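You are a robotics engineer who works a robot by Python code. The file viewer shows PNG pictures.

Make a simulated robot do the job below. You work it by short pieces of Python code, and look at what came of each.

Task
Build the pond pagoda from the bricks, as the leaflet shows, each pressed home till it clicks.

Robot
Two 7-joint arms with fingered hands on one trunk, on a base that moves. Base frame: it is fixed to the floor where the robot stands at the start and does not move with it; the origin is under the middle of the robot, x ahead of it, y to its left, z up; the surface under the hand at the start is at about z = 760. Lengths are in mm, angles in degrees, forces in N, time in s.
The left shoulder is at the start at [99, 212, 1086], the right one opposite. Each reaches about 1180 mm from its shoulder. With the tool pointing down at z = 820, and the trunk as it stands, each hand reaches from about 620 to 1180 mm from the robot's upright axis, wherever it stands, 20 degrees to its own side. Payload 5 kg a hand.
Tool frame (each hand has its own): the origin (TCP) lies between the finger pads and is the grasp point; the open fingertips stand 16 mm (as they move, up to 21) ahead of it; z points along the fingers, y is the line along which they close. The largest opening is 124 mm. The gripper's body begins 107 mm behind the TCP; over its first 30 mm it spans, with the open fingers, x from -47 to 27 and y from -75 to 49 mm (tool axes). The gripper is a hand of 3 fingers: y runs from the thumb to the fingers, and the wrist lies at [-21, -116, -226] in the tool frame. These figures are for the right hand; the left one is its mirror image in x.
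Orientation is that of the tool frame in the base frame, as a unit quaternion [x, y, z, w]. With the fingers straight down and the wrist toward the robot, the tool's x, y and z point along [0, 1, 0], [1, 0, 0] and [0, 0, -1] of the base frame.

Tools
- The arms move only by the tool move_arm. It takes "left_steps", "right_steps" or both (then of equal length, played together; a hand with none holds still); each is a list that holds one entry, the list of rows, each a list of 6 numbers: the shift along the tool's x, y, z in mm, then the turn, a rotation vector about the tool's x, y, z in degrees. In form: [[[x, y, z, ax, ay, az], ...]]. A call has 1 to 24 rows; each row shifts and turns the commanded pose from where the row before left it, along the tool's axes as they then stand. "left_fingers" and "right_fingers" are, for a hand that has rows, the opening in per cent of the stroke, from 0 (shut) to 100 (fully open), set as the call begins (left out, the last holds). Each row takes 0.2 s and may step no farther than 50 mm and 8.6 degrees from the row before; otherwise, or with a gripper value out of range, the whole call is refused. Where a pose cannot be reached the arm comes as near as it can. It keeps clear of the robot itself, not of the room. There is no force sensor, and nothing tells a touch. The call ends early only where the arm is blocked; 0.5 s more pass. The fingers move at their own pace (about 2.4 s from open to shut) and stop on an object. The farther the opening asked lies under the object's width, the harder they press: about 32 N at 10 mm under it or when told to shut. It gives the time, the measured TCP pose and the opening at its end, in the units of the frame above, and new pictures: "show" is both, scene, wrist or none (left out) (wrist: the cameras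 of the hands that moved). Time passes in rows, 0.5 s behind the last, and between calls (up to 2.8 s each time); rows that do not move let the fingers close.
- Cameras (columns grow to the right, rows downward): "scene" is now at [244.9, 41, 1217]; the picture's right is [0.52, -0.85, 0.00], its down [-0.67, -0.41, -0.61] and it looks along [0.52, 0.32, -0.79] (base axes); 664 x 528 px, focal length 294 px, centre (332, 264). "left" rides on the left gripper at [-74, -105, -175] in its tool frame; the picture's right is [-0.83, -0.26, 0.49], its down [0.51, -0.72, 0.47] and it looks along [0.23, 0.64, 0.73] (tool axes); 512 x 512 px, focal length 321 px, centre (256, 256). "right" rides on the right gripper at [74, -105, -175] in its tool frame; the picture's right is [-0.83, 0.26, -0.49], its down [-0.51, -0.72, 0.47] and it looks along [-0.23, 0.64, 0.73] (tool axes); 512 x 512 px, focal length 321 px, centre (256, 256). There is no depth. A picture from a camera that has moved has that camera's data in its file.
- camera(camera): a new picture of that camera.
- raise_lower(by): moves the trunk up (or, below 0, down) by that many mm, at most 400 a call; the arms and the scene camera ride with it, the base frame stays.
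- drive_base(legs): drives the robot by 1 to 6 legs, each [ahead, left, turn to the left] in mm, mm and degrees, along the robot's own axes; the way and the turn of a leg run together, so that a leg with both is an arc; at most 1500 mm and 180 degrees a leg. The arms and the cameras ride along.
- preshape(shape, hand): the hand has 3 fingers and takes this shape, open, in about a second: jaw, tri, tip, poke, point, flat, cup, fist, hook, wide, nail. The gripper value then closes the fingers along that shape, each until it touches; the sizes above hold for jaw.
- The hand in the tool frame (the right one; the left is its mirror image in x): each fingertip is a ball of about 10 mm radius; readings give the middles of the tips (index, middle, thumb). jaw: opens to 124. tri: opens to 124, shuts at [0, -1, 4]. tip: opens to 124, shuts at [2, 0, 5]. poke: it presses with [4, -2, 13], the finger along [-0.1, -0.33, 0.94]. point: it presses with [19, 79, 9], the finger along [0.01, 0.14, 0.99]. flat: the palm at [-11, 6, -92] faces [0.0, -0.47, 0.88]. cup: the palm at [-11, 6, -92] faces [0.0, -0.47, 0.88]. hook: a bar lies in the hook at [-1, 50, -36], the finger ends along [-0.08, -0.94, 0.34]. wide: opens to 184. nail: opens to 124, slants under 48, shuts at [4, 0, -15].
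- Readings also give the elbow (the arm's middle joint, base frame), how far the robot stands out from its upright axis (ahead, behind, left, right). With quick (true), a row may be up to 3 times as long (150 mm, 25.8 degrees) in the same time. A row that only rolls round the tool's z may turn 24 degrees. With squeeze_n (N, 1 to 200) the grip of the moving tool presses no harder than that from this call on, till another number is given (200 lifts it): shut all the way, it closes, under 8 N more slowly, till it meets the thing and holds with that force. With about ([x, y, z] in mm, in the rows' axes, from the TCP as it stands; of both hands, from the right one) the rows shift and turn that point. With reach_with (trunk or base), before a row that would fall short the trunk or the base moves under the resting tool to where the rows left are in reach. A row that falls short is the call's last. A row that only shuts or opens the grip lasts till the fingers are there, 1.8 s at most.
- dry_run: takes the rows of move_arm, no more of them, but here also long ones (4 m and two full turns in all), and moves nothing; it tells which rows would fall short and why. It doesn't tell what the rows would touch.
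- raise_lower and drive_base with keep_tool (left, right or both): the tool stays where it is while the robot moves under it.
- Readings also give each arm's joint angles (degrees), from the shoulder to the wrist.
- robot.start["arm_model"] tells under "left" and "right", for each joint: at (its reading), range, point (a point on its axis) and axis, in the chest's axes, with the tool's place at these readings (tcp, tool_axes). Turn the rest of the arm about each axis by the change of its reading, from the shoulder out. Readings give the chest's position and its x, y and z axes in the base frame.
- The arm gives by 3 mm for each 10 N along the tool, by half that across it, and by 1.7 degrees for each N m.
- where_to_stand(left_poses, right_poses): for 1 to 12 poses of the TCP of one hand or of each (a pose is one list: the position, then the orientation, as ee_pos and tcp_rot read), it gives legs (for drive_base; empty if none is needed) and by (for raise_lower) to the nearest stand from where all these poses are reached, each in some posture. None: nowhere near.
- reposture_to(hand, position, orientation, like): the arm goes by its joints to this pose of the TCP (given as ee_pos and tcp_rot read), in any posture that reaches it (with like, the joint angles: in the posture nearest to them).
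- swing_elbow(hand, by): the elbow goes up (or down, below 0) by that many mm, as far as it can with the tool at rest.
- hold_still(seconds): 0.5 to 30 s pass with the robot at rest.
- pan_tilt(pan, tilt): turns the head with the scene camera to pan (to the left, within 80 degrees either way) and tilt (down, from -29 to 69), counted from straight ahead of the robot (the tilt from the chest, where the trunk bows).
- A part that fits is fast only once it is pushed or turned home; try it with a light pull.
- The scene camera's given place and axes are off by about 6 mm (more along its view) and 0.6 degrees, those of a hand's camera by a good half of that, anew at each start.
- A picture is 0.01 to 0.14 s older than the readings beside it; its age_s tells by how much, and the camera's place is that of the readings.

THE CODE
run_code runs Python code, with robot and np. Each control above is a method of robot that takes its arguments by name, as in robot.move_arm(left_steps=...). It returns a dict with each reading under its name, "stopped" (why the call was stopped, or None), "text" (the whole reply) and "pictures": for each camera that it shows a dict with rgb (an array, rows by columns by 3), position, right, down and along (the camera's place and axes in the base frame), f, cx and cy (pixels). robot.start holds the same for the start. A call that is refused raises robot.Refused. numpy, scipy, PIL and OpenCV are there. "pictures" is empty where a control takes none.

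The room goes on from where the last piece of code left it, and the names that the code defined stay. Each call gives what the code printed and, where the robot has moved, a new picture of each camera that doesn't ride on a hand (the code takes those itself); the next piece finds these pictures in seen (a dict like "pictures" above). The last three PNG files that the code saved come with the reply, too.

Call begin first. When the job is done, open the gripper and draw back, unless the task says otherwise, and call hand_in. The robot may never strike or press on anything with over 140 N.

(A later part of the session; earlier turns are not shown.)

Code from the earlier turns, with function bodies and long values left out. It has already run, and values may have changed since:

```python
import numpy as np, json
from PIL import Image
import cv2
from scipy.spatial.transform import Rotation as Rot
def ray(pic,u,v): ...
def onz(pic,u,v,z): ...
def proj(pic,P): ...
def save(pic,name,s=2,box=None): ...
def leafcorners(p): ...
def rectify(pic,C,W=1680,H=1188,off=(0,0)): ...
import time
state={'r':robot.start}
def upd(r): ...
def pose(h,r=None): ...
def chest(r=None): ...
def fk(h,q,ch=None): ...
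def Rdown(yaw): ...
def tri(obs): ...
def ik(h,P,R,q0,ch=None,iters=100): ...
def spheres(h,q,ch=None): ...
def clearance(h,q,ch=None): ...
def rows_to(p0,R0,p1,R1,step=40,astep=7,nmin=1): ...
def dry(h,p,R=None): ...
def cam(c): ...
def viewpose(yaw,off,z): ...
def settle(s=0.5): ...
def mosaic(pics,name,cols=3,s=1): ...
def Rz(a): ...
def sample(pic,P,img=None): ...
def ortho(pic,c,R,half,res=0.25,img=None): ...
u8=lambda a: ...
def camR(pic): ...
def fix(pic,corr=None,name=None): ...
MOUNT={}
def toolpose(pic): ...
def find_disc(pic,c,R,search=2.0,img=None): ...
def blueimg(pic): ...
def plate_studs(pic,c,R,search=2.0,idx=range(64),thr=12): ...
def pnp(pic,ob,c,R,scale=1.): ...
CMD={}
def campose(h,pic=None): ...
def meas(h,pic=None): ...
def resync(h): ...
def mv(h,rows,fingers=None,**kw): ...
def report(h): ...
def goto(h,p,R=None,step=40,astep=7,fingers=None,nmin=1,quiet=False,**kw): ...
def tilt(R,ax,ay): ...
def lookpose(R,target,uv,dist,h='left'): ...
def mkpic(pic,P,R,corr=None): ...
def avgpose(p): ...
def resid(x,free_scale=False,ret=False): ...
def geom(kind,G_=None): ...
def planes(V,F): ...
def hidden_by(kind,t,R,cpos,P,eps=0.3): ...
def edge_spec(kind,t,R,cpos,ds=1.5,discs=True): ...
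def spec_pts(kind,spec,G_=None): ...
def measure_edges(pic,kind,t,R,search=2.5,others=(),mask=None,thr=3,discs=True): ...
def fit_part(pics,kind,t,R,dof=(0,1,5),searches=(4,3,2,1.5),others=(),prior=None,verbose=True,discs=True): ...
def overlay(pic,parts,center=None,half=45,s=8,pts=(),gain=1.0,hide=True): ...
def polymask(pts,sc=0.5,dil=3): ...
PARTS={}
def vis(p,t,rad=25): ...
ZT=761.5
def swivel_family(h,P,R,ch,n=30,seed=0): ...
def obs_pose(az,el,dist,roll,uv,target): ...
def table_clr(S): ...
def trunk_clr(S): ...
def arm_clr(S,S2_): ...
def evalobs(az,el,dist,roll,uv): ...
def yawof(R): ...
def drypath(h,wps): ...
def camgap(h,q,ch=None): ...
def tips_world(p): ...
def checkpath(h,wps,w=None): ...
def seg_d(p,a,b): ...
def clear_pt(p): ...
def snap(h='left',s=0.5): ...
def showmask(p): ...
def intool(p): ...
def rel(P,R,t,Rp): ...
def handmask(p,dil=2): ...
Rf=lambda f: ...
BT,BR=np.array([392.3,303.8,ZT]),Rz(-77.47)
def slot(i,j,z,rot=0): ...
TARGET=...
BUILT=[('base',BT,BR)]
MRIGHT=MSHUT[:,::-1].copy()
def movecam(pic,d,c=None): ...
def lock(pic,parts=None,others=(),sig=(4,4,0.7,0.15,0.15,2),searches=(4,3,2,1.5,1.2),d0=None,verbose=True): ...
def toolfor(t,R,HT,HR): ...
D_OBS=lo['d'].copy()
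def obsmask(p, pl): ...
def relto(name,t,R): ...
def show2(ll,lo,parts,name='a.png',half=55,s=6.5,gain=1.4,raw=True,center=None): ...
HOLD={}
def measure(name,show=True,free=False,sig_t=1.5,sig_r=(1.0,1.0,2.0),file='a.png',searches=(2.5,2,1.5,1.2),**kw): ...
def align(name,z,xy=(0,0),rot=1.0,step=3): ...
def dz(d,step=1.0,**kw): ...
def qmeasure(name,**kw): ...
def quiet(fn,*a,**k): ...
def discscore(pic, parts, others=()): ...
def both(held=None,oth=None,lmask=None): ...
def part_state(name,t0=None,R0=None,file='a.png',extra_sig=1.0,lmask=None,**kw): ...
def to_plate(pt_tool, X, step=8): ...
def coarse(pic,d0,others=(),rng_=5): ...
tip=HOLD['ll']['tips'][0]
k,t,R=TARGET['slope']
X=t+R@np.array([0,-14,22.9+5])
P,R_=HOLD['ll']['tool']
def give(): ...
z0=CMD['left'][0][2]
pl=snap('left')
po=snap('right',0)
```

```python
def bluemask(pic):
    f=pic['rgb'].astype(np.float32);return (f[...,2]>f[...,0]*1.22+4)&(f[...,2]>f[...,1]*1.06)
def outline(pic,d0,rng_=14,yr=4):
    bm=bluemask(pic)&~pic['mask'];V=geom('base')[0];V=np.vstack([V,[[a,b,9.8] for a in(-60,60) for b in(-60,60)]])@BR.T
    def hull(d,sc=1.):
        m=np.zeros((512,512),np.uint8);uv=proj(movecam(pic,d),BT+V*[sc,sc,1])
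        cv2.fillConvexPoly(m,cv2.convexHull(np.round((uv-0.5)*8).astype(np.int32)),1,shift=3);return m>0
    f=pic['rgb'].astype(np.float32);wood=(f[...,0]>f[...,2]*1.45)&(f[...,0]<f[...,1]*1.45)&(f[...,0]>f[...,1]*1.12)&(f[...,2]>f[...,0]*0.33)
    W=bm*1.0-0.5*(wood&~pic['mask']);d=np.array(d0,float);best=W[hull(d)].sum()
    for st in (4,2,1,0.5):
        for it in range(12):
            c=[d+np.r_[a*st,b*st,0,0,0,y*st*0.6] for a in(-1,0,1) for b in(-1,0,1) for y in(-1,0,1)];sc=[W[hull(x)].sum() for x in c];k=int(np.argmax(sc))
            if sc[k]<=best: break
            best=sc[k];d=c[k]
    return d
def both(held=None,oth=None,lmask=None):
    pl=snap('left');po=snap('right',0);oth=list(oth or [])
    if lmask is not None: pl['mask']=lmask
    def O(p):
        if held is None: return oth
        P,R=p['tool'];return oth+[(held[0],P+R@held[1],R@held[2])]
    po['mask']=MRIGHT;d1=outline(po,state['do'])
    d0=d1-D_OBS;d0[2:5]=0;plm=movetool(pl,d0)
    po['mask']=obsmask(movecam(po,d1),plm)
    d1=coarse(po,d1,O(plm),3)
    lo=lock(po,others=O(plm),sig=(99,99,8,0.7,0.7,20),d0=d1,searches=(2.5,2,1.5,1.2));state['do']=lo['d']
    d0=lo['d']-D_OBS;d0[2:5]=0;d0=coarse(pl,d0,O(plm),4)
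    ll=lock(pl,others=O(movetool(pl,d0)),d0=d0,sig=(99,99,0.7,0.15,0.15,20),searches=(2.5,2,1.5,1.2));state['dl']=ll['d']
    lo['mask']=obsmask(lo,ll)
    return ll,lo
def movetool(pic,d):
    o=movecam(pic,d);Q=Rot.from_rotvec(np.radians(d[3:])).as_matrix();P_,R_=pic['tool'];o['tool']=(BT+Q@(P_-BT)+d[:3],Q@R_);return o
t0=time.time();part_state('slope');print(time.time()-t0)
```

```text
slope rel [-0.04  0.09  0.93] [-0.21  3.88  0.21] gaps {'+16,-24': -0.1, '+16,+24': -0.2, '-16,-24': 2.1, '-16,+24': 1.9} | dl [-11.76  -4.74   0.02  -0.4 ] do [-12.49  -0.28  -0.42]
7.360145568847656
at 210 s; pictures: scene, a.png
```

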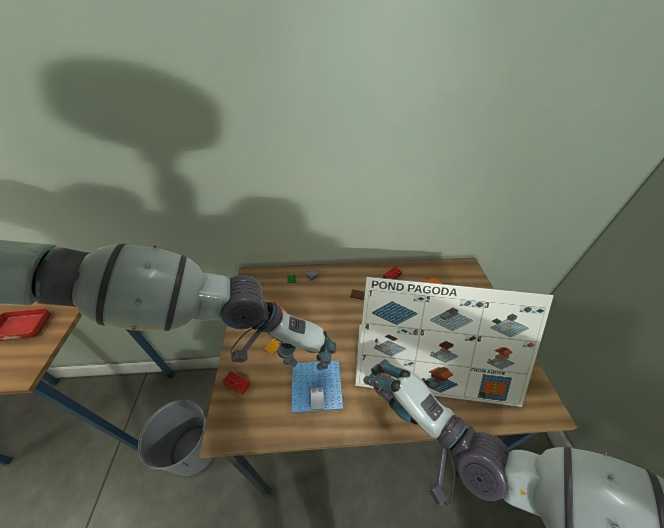

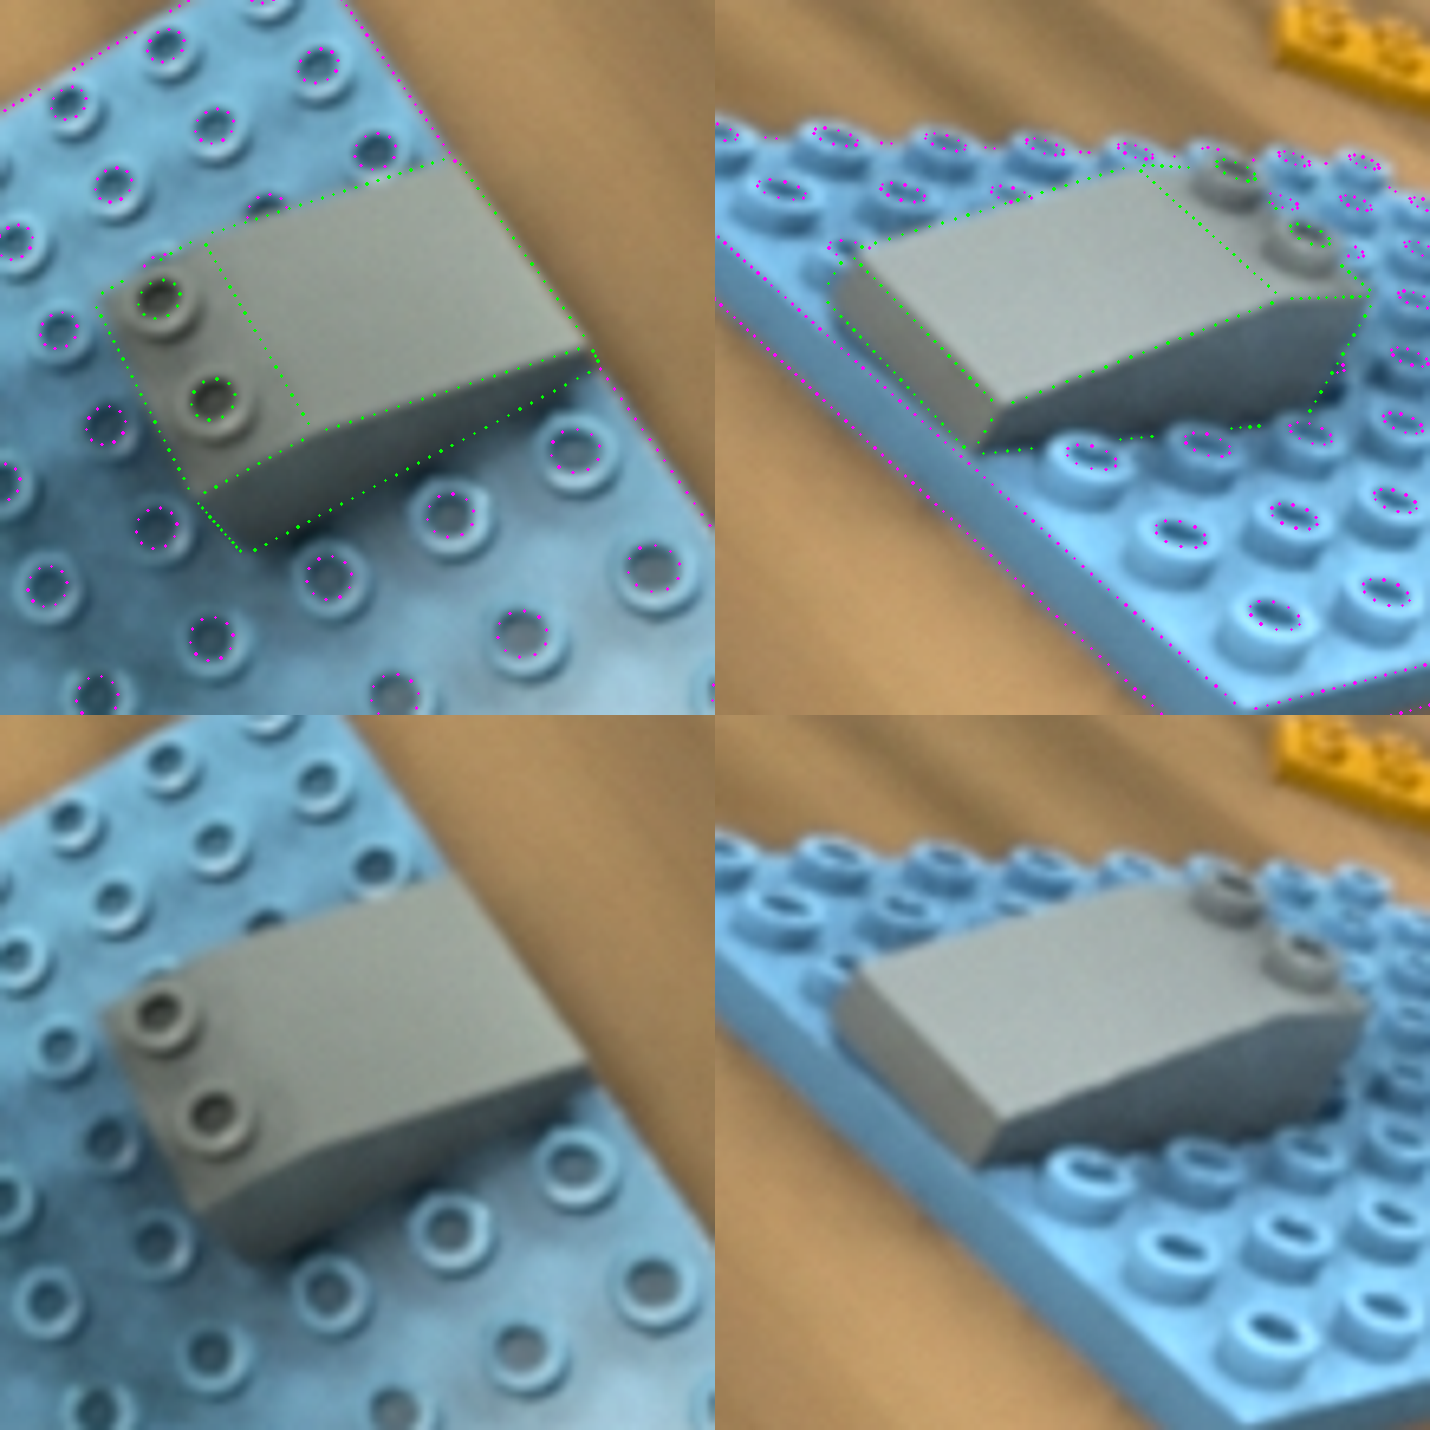

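```python
def press_steps(name,n,dstep=3,maxgive=9,tipi=2,done=0.35,show=True):
    z0=CMD['left'][0][2];tip0=HOLD['ll']['tips'][tipi].copy();d0=HOLD['lo']['d'].copy()
    for k in range(n):
        dz(-dstep,step=1.5,quiet=True);t1,R1=part_state(name,HOLD['wt'],HOLD['wR'],file='a.png' if show else None);g_=give()
        dt=HOLD['ll']['tips'][tipi]-tip0;dp=HOLD['lo']['d'][:2]-d0[:2]
        print('   down',round(z0-CMD['left'][0][2],1),'give',round(g_,1),'tip shift',dt,'plate shift',dp)
        if g_>maxgive or np.linalg.norm(dt)>5 or np.linalg.norm(dp)>3: break
tip=HOLD['ll']['tips'][2];print(tip)
k,t,R=TARGET['slope'];X=t+R@np.array([-7,0,28.5+1.5+4])
to_plate(tip,X+[0,0,20],step=15)
part_state('slope',HOLD['wt'],HOLD['wR'],file=None)
to_plate(tip,X)
part_state('slope',HOLD['wt'],HOLD['wR'],file='b.png');P,R_=HOLD['ll']['tool'];print(R.T@(P+R_@HOLD['ll']['tips'][2]-t))
press_steps('slope',4)
```

```text
[  0.4 -35.1   3.8]
left cmd [370.7 272.4 826. ] meas-cmd [ 1.3 -1.7 -0.9] aerr [ 0.   0.  -0.1] w 47.2 q [  74   53 -108  123   53  -32    3] clr [ 61. 390.  93.]
slope rel [0.09 0.27 1.05] [-0.73  3.81  0.13] gaps {'+16,-24': 0.3, '+16,+24': -0.3, '-16,-24': 2.4, '-16,+24': 1.8} | dl [-12.13  -4.64  -0.59  -0.35] do [-12.27   0.02  -0.4 ]
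left cmd [371.6 272.1 806.5] meas-cmd [ 0.5 -1.5 -0. ] aerr [-0.1  0.1 -0.1] w 47.2 q [  73   52 -108  121   52  -30    3] clr [ 51. 389.  73.]
slope rel [0.02 0.29 0.98] [-0.61  3.83  0.17] gaps {'+16,-24': 0.2, '+16,+24': -0.3, '-16,-24': 2.3, '-16,+24': 1.8} | dl [-12.35  -4.46   0.08  -0.4 ] do [-12.31  -0.09  -0.4 ]
[-6.74  0.44 34.72]
slope rel [-0.04  0.26  1.07] [-0.61  3.99  0.32] gaps {'+16,-24': 0.2, '+16,+24': -0.3, '-16,-24': 2.4, '-16,+24': 1.9} | dl [-12.82  -4.41  -0.31  -0.42] do [-12.36  -0.07  -0.36]
   down 3.0 give -0.5 tip shift [0. 0. 0.] plate shift [-0.05  0.03]
slope rel [-0.08  0.32  1.07] [-0.33  3.88  0.34] gaps {'+16,-24': 0.1, '+16,+24': -0.1, '-16,-24': 2.3, '-16,+24': 2.0} | dl [-12.28  -4.15   0.85  -0.48] do [-12.57  -0.1   -0.32]
   down 6.0 give 1.7 tip shift [-0.4  0.5 -0.3] plate shift [-0.27 -0.01]
slope rel [-0.14  0.29  0.5 ] [-1.69  0.36  0.1 ] gaps {'+16,-24': 1.1, '+16,+24': -0.3, '-16,-24': 1.3, '-16,+24': -0.1} | dl [-12.85  -3.83   1.72  -0.5 ] do [-12.85   0.12  -0.32]
   down 9.0 give 4.0 tip shift [-0.2  0.9  0.5] plate shift [-0.54  0.21]
slope rel [-0.22  0.37  0.43] [-1.57  0.38  0.3 ] gaps {'+16,-24': 1.0, '+16,+24': -0.3, '-16,-24': 1.2, '-16,+24': -0.1} | dl [-11.97  -3.93   2.65  -0.48] do [-12.73   0.06  -0.39]
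   down 12.0 give 6.7 tip shift [-0.3  0.3 -0.9] plate shift [-0.42  0.15]
at 219 s; pictures: scene, b.png, a.png
```

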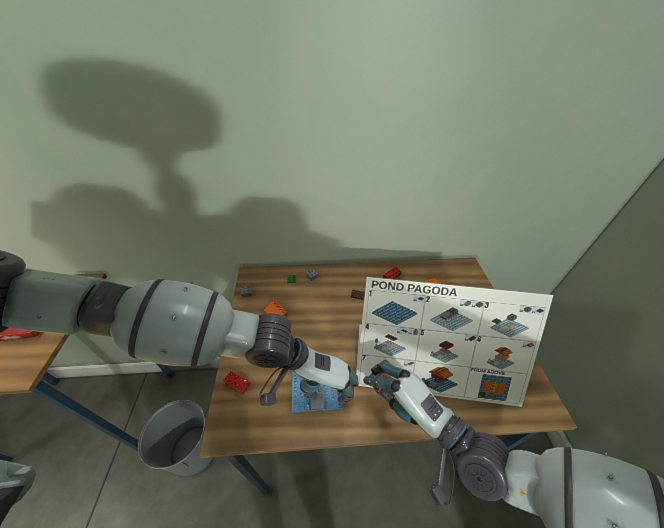

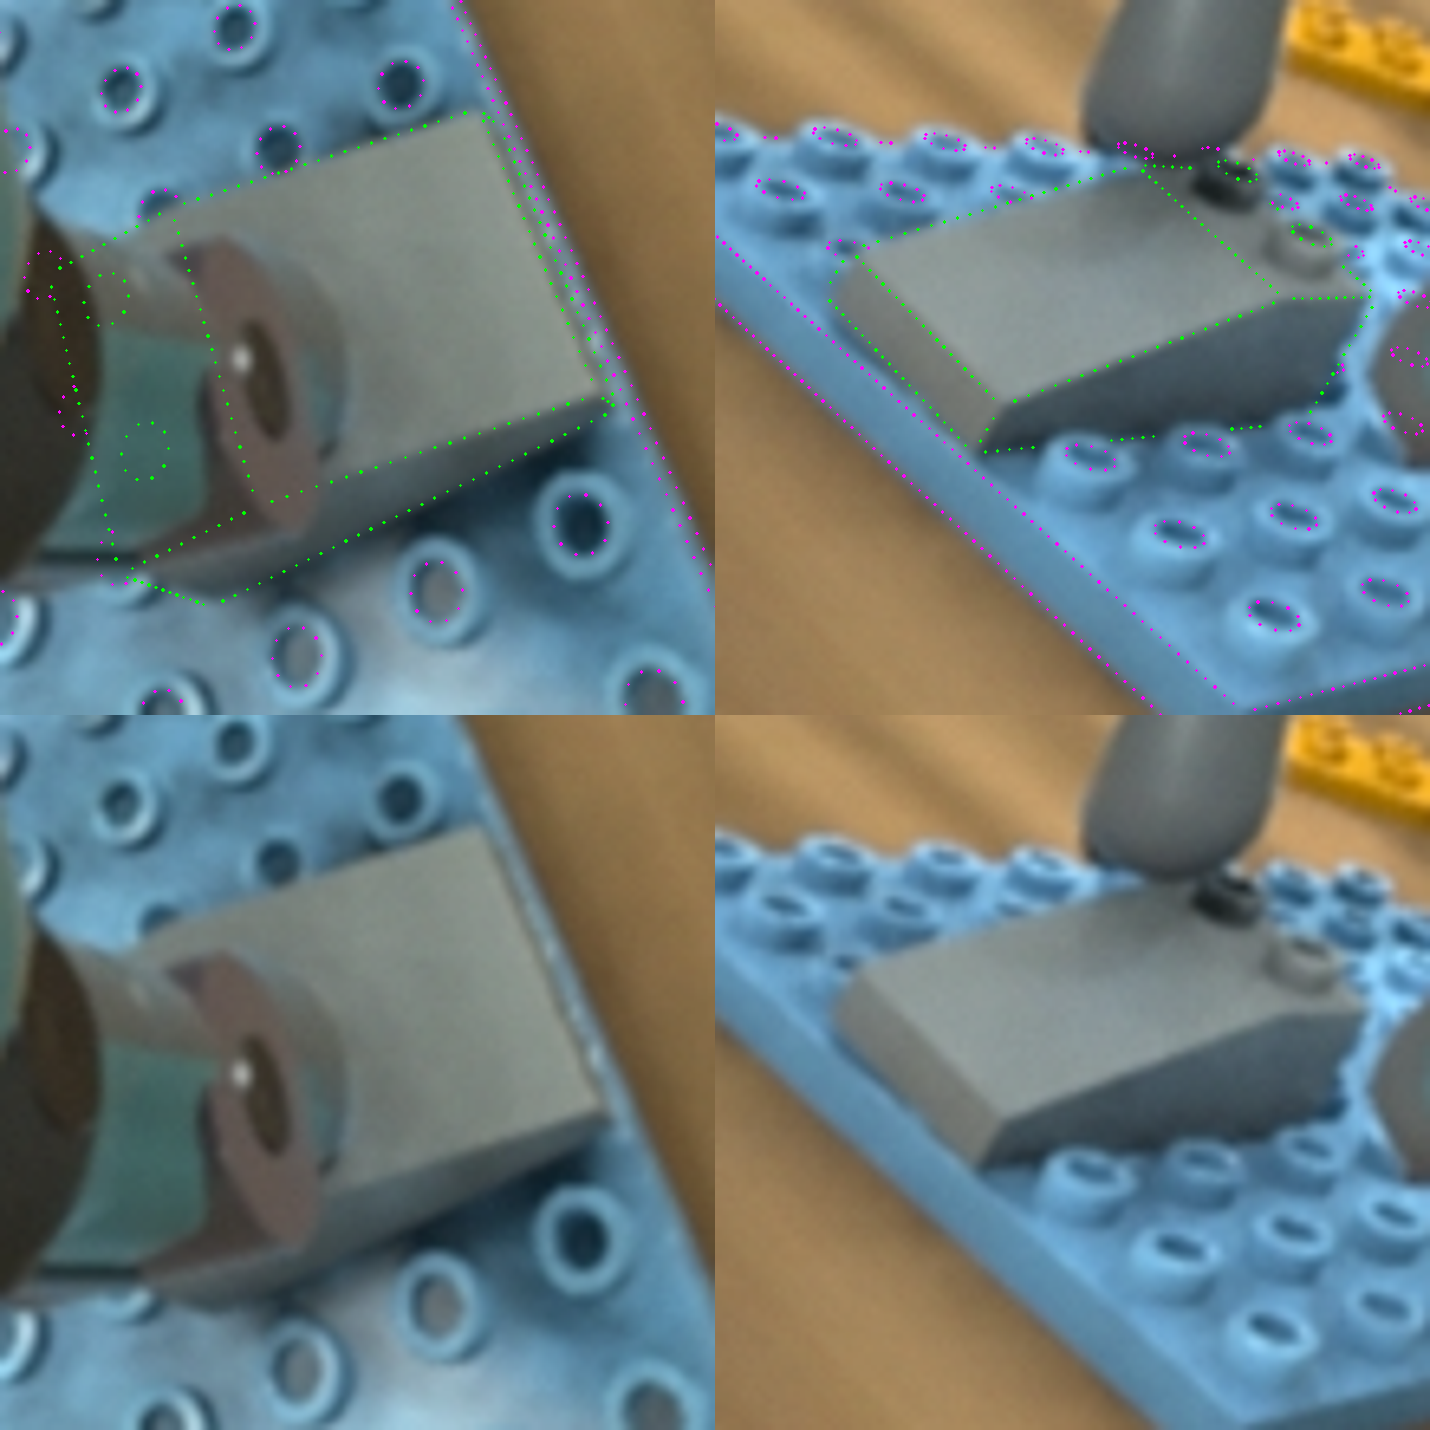

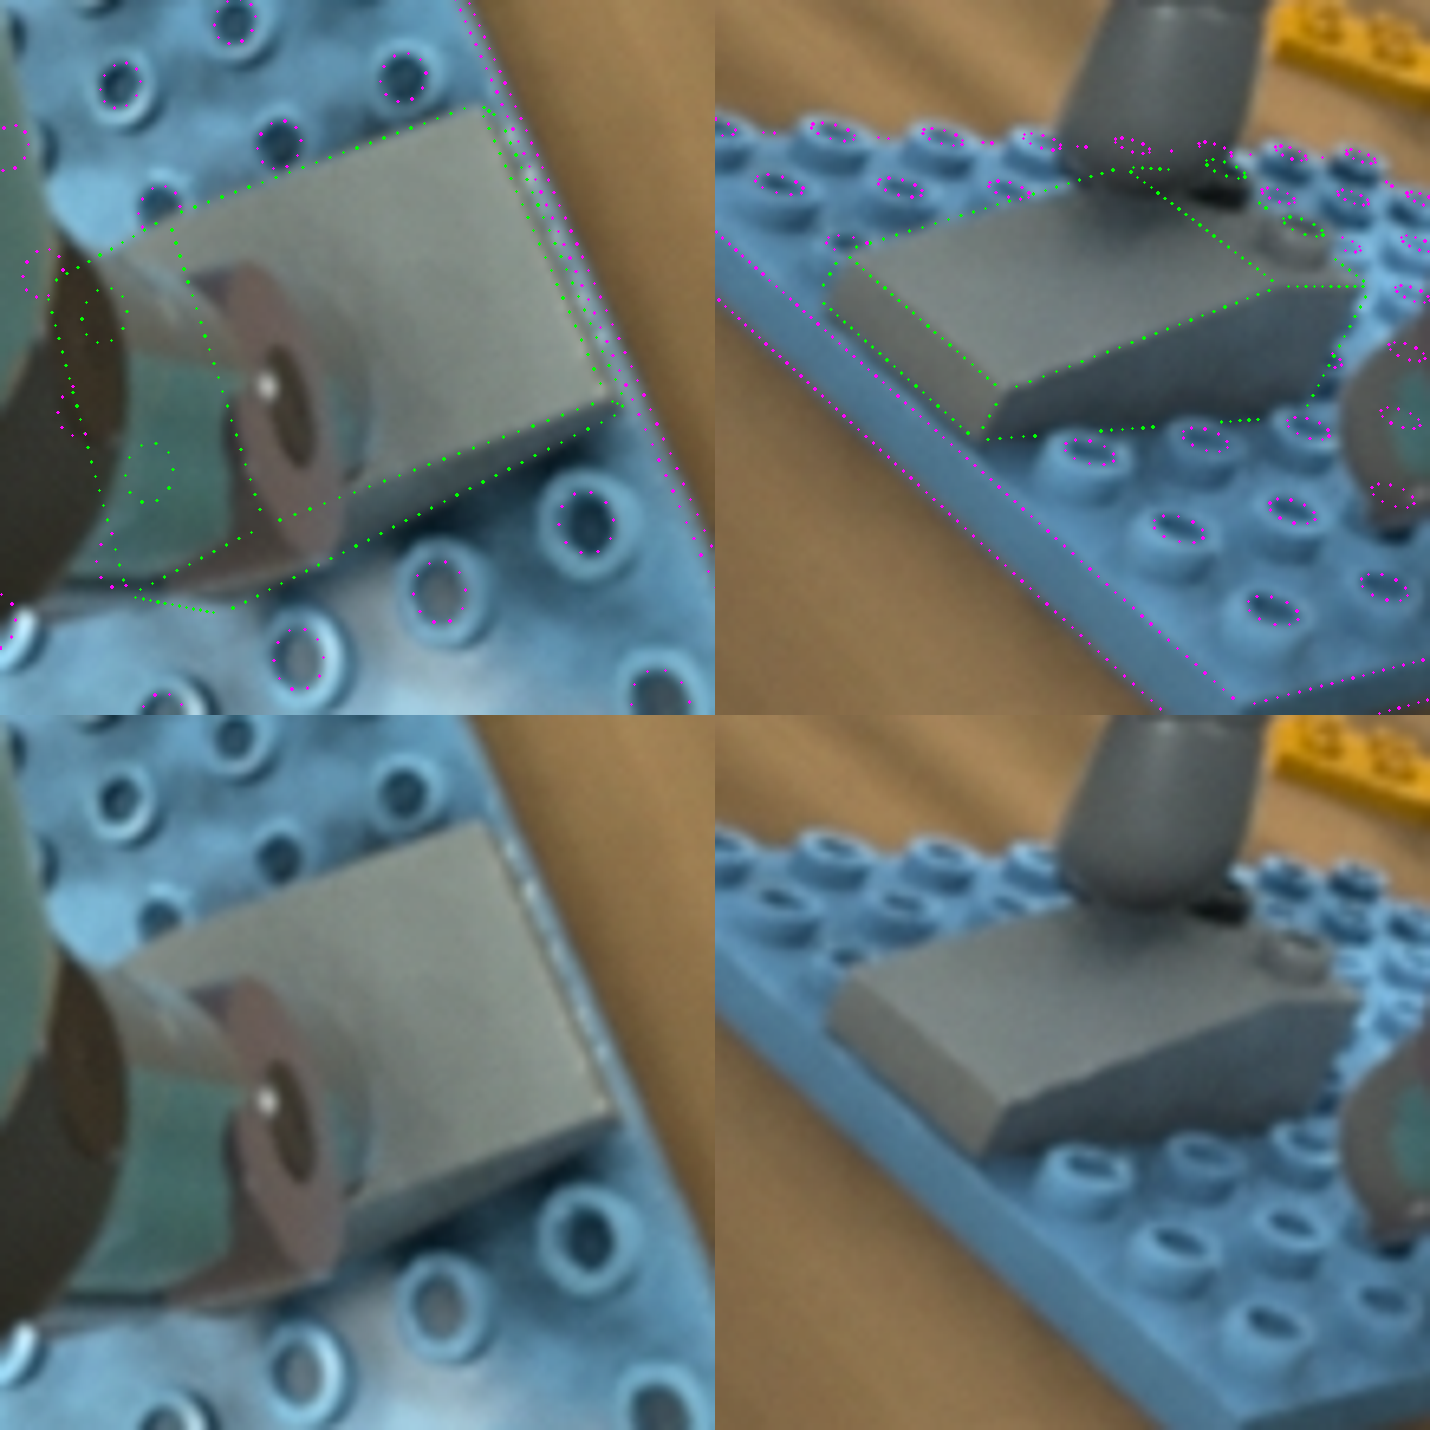

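```python
dz(12,step=3,quiet=True);part_state('slope',HOLD['wt'],HOLD['wR'],file=None)
k,t,R=TARGET['slope'];X=t+R@np.array([0,-9,24.5+5])
tip=HOLD['ll']['tips'][2];to_plate(tip,X+[0,0,4]);dz(-4,step=2,quiet=True)
part_state('slope',HOLD['wt'],HOLD['wR'],file=None);P,R_=HOLD['ll']['tool'];print(R.T@(P+R_@HOLD['ll']['tips'][2]-t))
press_steps('slope',5,dstep=3.6,maxgive=9.5)
```

```text
slope rel [0.09 0.28 0.49] [-1.64  0.08 -0.04] gaps {'+16,-24': 1.2, '+16,+24': -0.2, '-16,-24': 1.2, '-16,+24': -0.2} | dl [-11.94  -3.57   0.04  -0.42] do [-11.54   0.06  -0.43]
left cmd [363.4 264.6 803.8] meas-cmd [-0.2 -1.1  0.3] aerr [ 0.  -0.1 -0.1] w 47.6 q [  72   52 -108  122   49  -31    5] clr [ 57. 398.  69.]
slope rel [0.   0.27 0.52] [-1.53  0.44  0.  ] gaps {'+16,-24': 1.0, '+16,+24': -0.2, '-16,-24': 1.3, '-16,+24': 0.0} | dl [-12.37  -3.6    0.25  -0.47] do [-11.77   0.06  -0.33]
[-0.45 -9.1  29.49]
slope rel [-0.04  0.3   0.55] [-1.46  0.45  0.01] gaps {'+16,-24': 1.0, '+16,+24': -0.2, '-16,-24': 1.3, '-16,+24': 0.1} | dl [-12.26  -4.22   0.91  -0.46] do [-12.27   0.1   -0.34]
   down 3.6 give 1.1 tip shift [0. 0. 0.] plate shift [-0.49  0.04]
slope rel [-0.12  0.3   0.51] [-1.41  0.62  0.02] gaps {'+16,-24': 0.9, '+16,+24': -0.2, '-16,-24': 1.3, '-16,+24': 0.1} | dl [-12.23  -4.43   2.36  -0.45] do [-12.77  -0.07  -0.3 ]
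   down 7.2 give 4.7 tip shift [ 0.9 -0.5  0.7] plate shift [-0.99 -0.13]
slope rel [-0.12  0.43  0.09] [-0.03  0.09  0.1 ] gaps {'+16,-24': 0.1, '+16,+24': 0.0, '-16,-24': 0.1, '-16,+24': 0.1} | dl [-12.46  -4.04   3.13  -0.43] do [-12.88  -0.55  -0.41]
   down 10.8 give 8.4 tip shift [-0.6 -1.4  0.3] plate shift [-1.11 -0.61]
slope rel [-0.43  0.16 -0.14] [-0.67  0.11 -0.42] gaps {'+16,-24': 0.1, '+16,+24': -0.4, '-16,-24': 0.2, '-16,+24': -0.4} | dl [-10.7   -4.56   2.86  -0.6 ] do [-12.96   0.33  -0.33]
   down 14.4 give 11.3 tip shift [-0.6 -0.6  1.4] plate shift [-1.19  0.26]
at 228 s; pictures: scene, a.png
```

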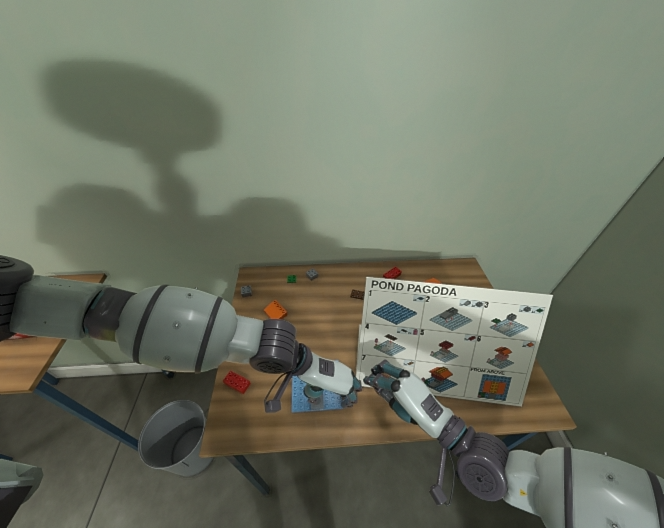

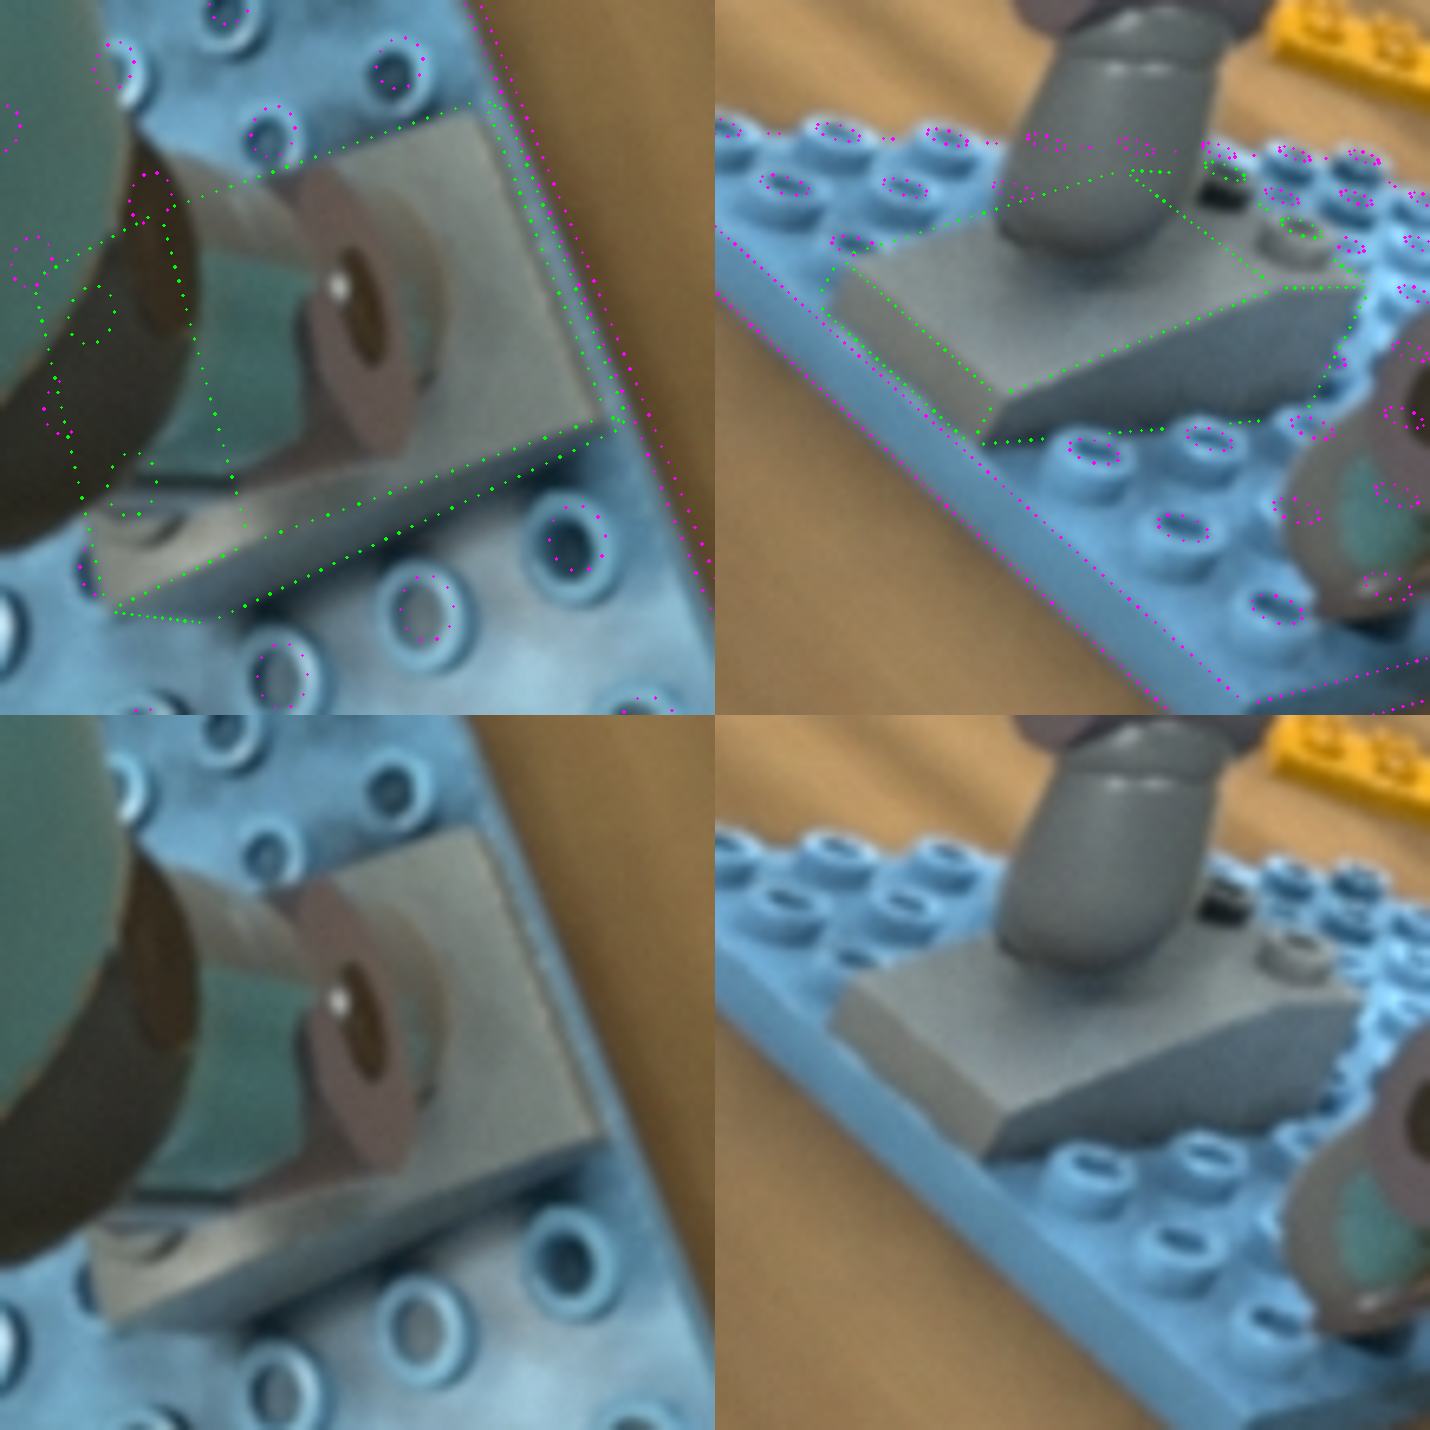

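```python
dz(15,step=3,quiet=True);dz(30,step=10,quiet=True)
goto('left',[435,340,840],Rdown(-77.5),step=20)
part_state('slope');
```

```text
left cmd [435. 340. 840.] meas-cmd [-1.1 -0.3 -1.3] aerr [ 0.1 -0.1 -0.2] w 47.0 q [  84   57 -114  117   77  -26  -19] clr [ 62. 335. 106.]
slope rel [-0.07  0.03 -0.03] [-0.32  0.35  0.19] gaps {'+16,-24': 0.0, '+16,+24': -0.3, '-16,-24': 0.2, '-16,+24': -0.1} | dl [-13.09  -5.21  -0.65  -0.35] do [-12.69  -0.46  -0.4 ]
at 233 s; pictures: scene, a.png
```

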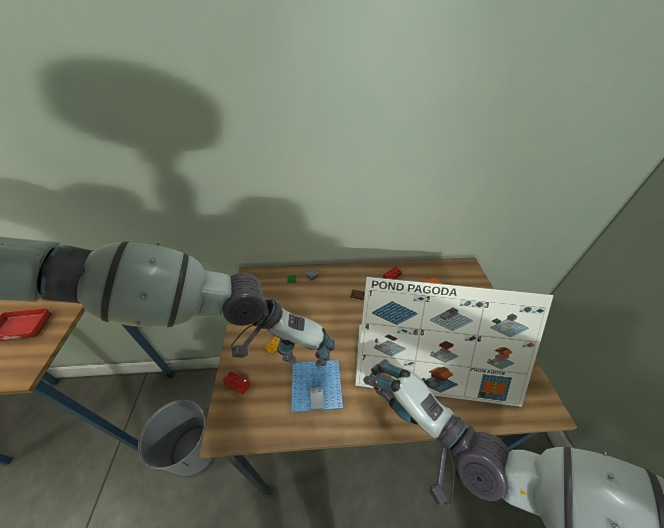

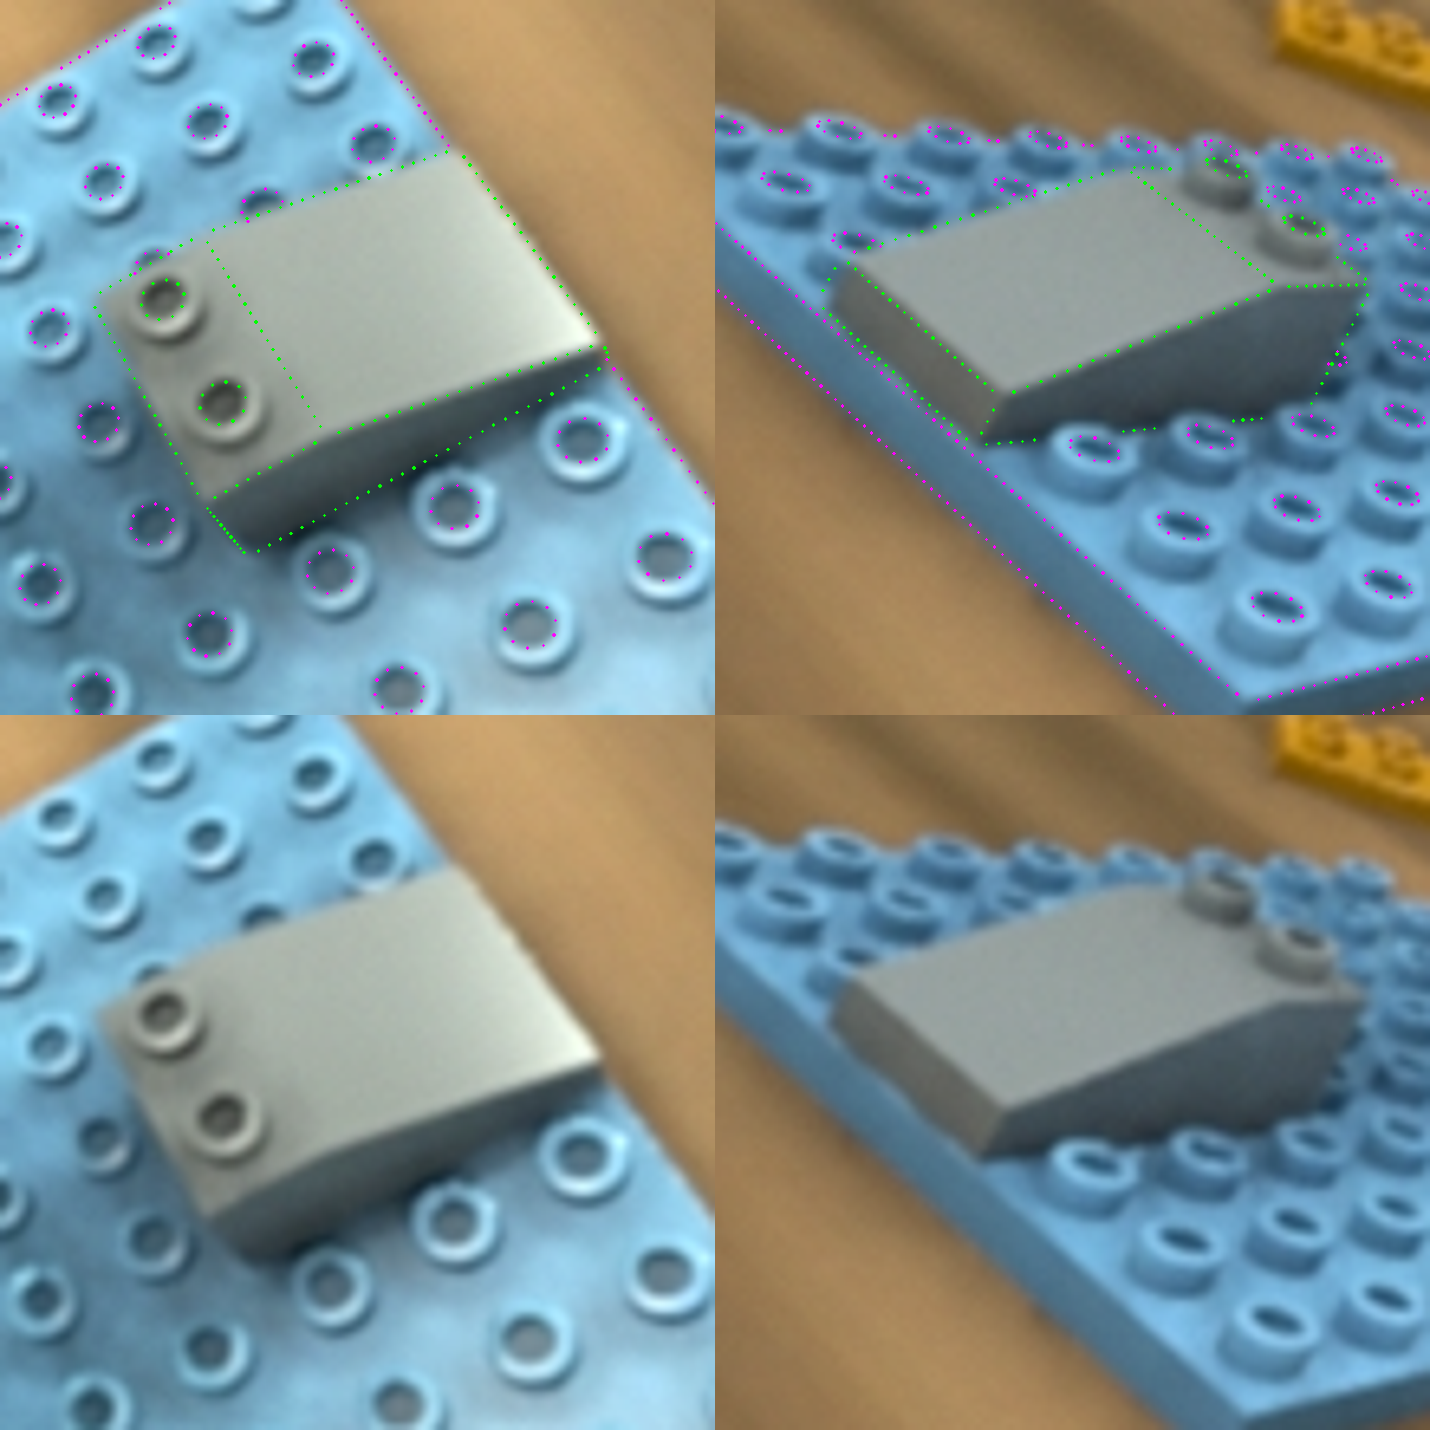

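```python
BUILT.append(TARGET['slope'])
def toworld(t,R):
    d=state['dl'].copy();d[2:5]=0;Q=Rz(d[5]);return BT+Q.T@(t-BT-d[:3]),Q.T@R
def plate_now(): return toworld(BT,BR)[0]
print(plate_now())
def set_obs(az=234,el=16,dist=335,roll=-24,uv=(111,335),h=35,ofs=(0,0,0)):
    P,R=obs_pose(az,el,dist,roll,uv,plate_now()+np.array(ofs)+[0,0,h]);checkpath('right',[(P,R)]);goto('right',P,R,step=15,astep=4)
set_obs(dist=345,uv=(108,330))
def grasp_pose(name,psi,loc=(0,0),h=15.5):
    k,t,R=PARTS[name];y=yawof(R);y=y+90*np.round((psi-y)/90) if k!='r11' else psi
    p=t+R@np.array([loc[0],loc[1],0]);p[2]=ZT+h+5.2
    return p,Rdown(y)
def refit(name,p,searches=(4,3,2,1.5),others=()):
    k,t,R=PARTS[name];t=np.r_[t[:2],ZT];t1,R1=fit_part([p],k,t,R,searches=searches,dof=(0,1) if k=='r11' else (0,1,5),others=others);print('   moved',(t1-t)[:2],round(yawof(R1@R.T),2));PARTS[name]=(k,t1,R1)
def hover(name,psi,loc=(0,0),h=15.5,up=(70,30),fingers=None):
    ps=[]
    for u in up:
        gp,Rg=grasp_pose(name,psi,loc,h);goto('left',gp+[0,0,u]+Rg@np.array([u*0.3 if u>50 else 0,0,0]),Rg,step=20 if u>50 else 10,astep=5,fingers=fingers)
        p=snap();refit(name,p);ps.append(overlay(p,[PARTS[name]],half=75,s=4.5,gain=1.5,pts=tips_world(p)))
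    mosaic(ps,'a.png',2);return p
gp,Rg=grasp_pose('grey1',-66)
wps=[([520,480,860],Rdown(-70)),(gp+[0,0,70],Rg),(gp,Rg)];checkpath('left',wps)
goto('left',*wps[0],step=30)
p=hover('grey1',-66,fingers=42)
```

```text
[405.35 309.09 761.5 ]
[396. 153. 873.] ok True q [  36.   61.  -86.  117. -111.  -35.  155.] clr [ 88. 476.  74.] elbow [ 105. -403. 1136.] camgap (0, 999)
right cmd [395.5 153.5 873.5] meas-cmd [-0.8  0.2  1.4] aerr [0.2 0.3 0. ] w 0.0 q [  36   60  -86  117 -111  -35  155] clr [ 90. 478.  81.]
[520. 480. 860.] ok True q [  86.   65. -110.  105.  106.  -30.  -48.] clr [ 75. 237. 109.] elbow [ 205.  840. 1308.] camgap (0, 999)
[676. 602. 852.] ok True q [ 81.  56. -99.  72. 128. -45. -73.] clr [211.  67. 118.] elbow [ 260.  798. 1275.] camgap (36, 102)
[676. 602. 782.] ok True q [ 74.  52. -98.  65. 131. -43. -80.] clr [354.  67.  48.] elbow [ 273.  776. 1235.] camgap (36, 102)
left cmd [520. 480. 860.] meas-cmd [ 1.7 -1.3 -0.6] aerr [ 0.2  0.  -0.2] w 47.0 q [  85   65 -109  105  105  -31  -47] clr [192. 236. 125.]
left cmd [695.2 610.4 852.2] meas-cmd [ 1.6 -1.4  0.1] aerr [-0.1 -0.1 -0.2] w 51.1 q [ 80  54 -97  67 128 -48 -75] clr [365.  46. 117.]
b22 t [674.64 604.1  761.5 ] ypr [-66.6   0.    0. ] n 184 mad 0.12
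   moved [-1.38  2.25] -0.58
left cmd [674.6 604.1 812.2] meas-cmd [ 1.3 -1.2  1.1] aerr [ 0.1 -0.3 -0.2] w 51.1 q [ 76  54 -97  68 129 -44 -78] clr [363.  66.  77.]
b22 t [675.28 603.69 761.5 ] ypr [-66.76   0.     0.  ] n 132 mad 0.1
   moved [ 0.64 -0.41] -0.16
at 241 s; pictures: scene, a.png
```

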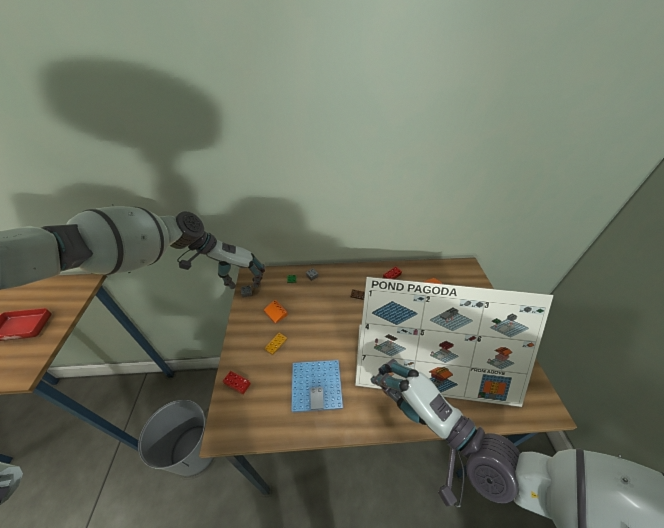

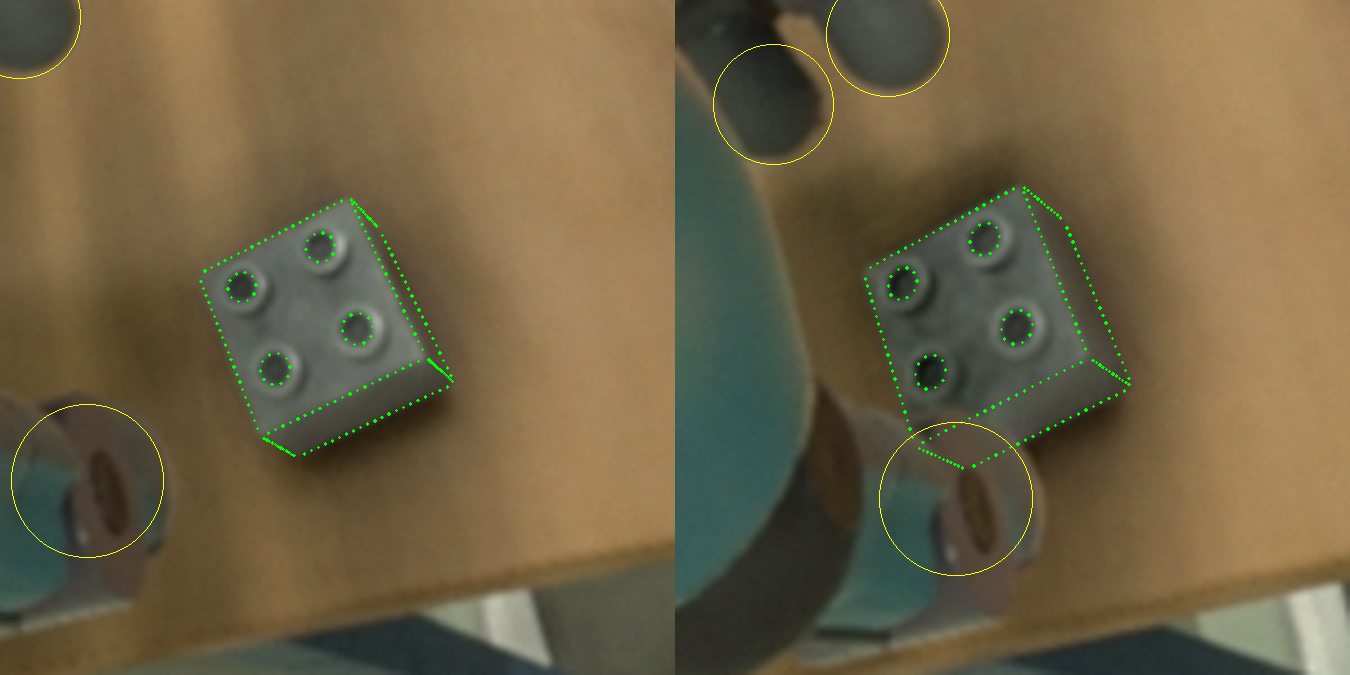

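```python
def grab(name,psi,loc=(0,0),h=15.5,sq=15,lift=30,yoff=1.2):
    gp,Rg=grasp_pose(name,psi,loc,h);gp=gp+Rg@np.array([0,yoff,0])
    goto('left',gp+[0,0,20],Rg,step=10,quiet=True);goto('left',gp,Rg,step=6)
    r=mv('left',[[0]*6],fingers=0,squeeze_n=sq);pd=snap();print('width',state['r']['left_width'],pd['tips'].tolist())
    refit(name,pd,searches=(3,2,1.5));k,t,R=PARTS[name];HT,HR=rel(*pd['tool'],t,R);print('in hand',HT)
    dz(lift,step=8,quiet=True);p1=snap();print('width',state['r']['left_width'],p1['tips'].tolist())
    HOLD.update(t=HT,R=HR,kind=k)
    mosaic([overlay(showmask(intool(p)),[(k,HT,HR)],half=60,s=6,gain=1.5) for p in (pd,p1)],'a.png',2)
    return p1
p=grab('grey1',-66)
```

```text
left cmd [675.8 602.6 782.2] meas-cmd [ 1.2 -0.8 -0.9] aerr [ 0.  -0.2 -0.1] w 51.1 q [ 73  52 -95  64 129 -44 -80] clr [370.  65.  48.]
width 26.7 [[-12.7, 21.5, 4.8], [12.8, 21.9, 5.4], [0.2, -23.7, 2.3]]
b22 t [676.32 602.56 761.5 ] ypr [-68.23   0.     0.  ] n 86 mad 0.18
   moved [ 1.04 -1.12] -1.47
in hand [ 0.32 -0.64 21.18]
width 26.7 [[-12.7, 21.5, 4.8], [12.8, 21.9, 5.4], [0.2, -23.7, 2.3]]
at 248 s; pictures: scene, a.png
```

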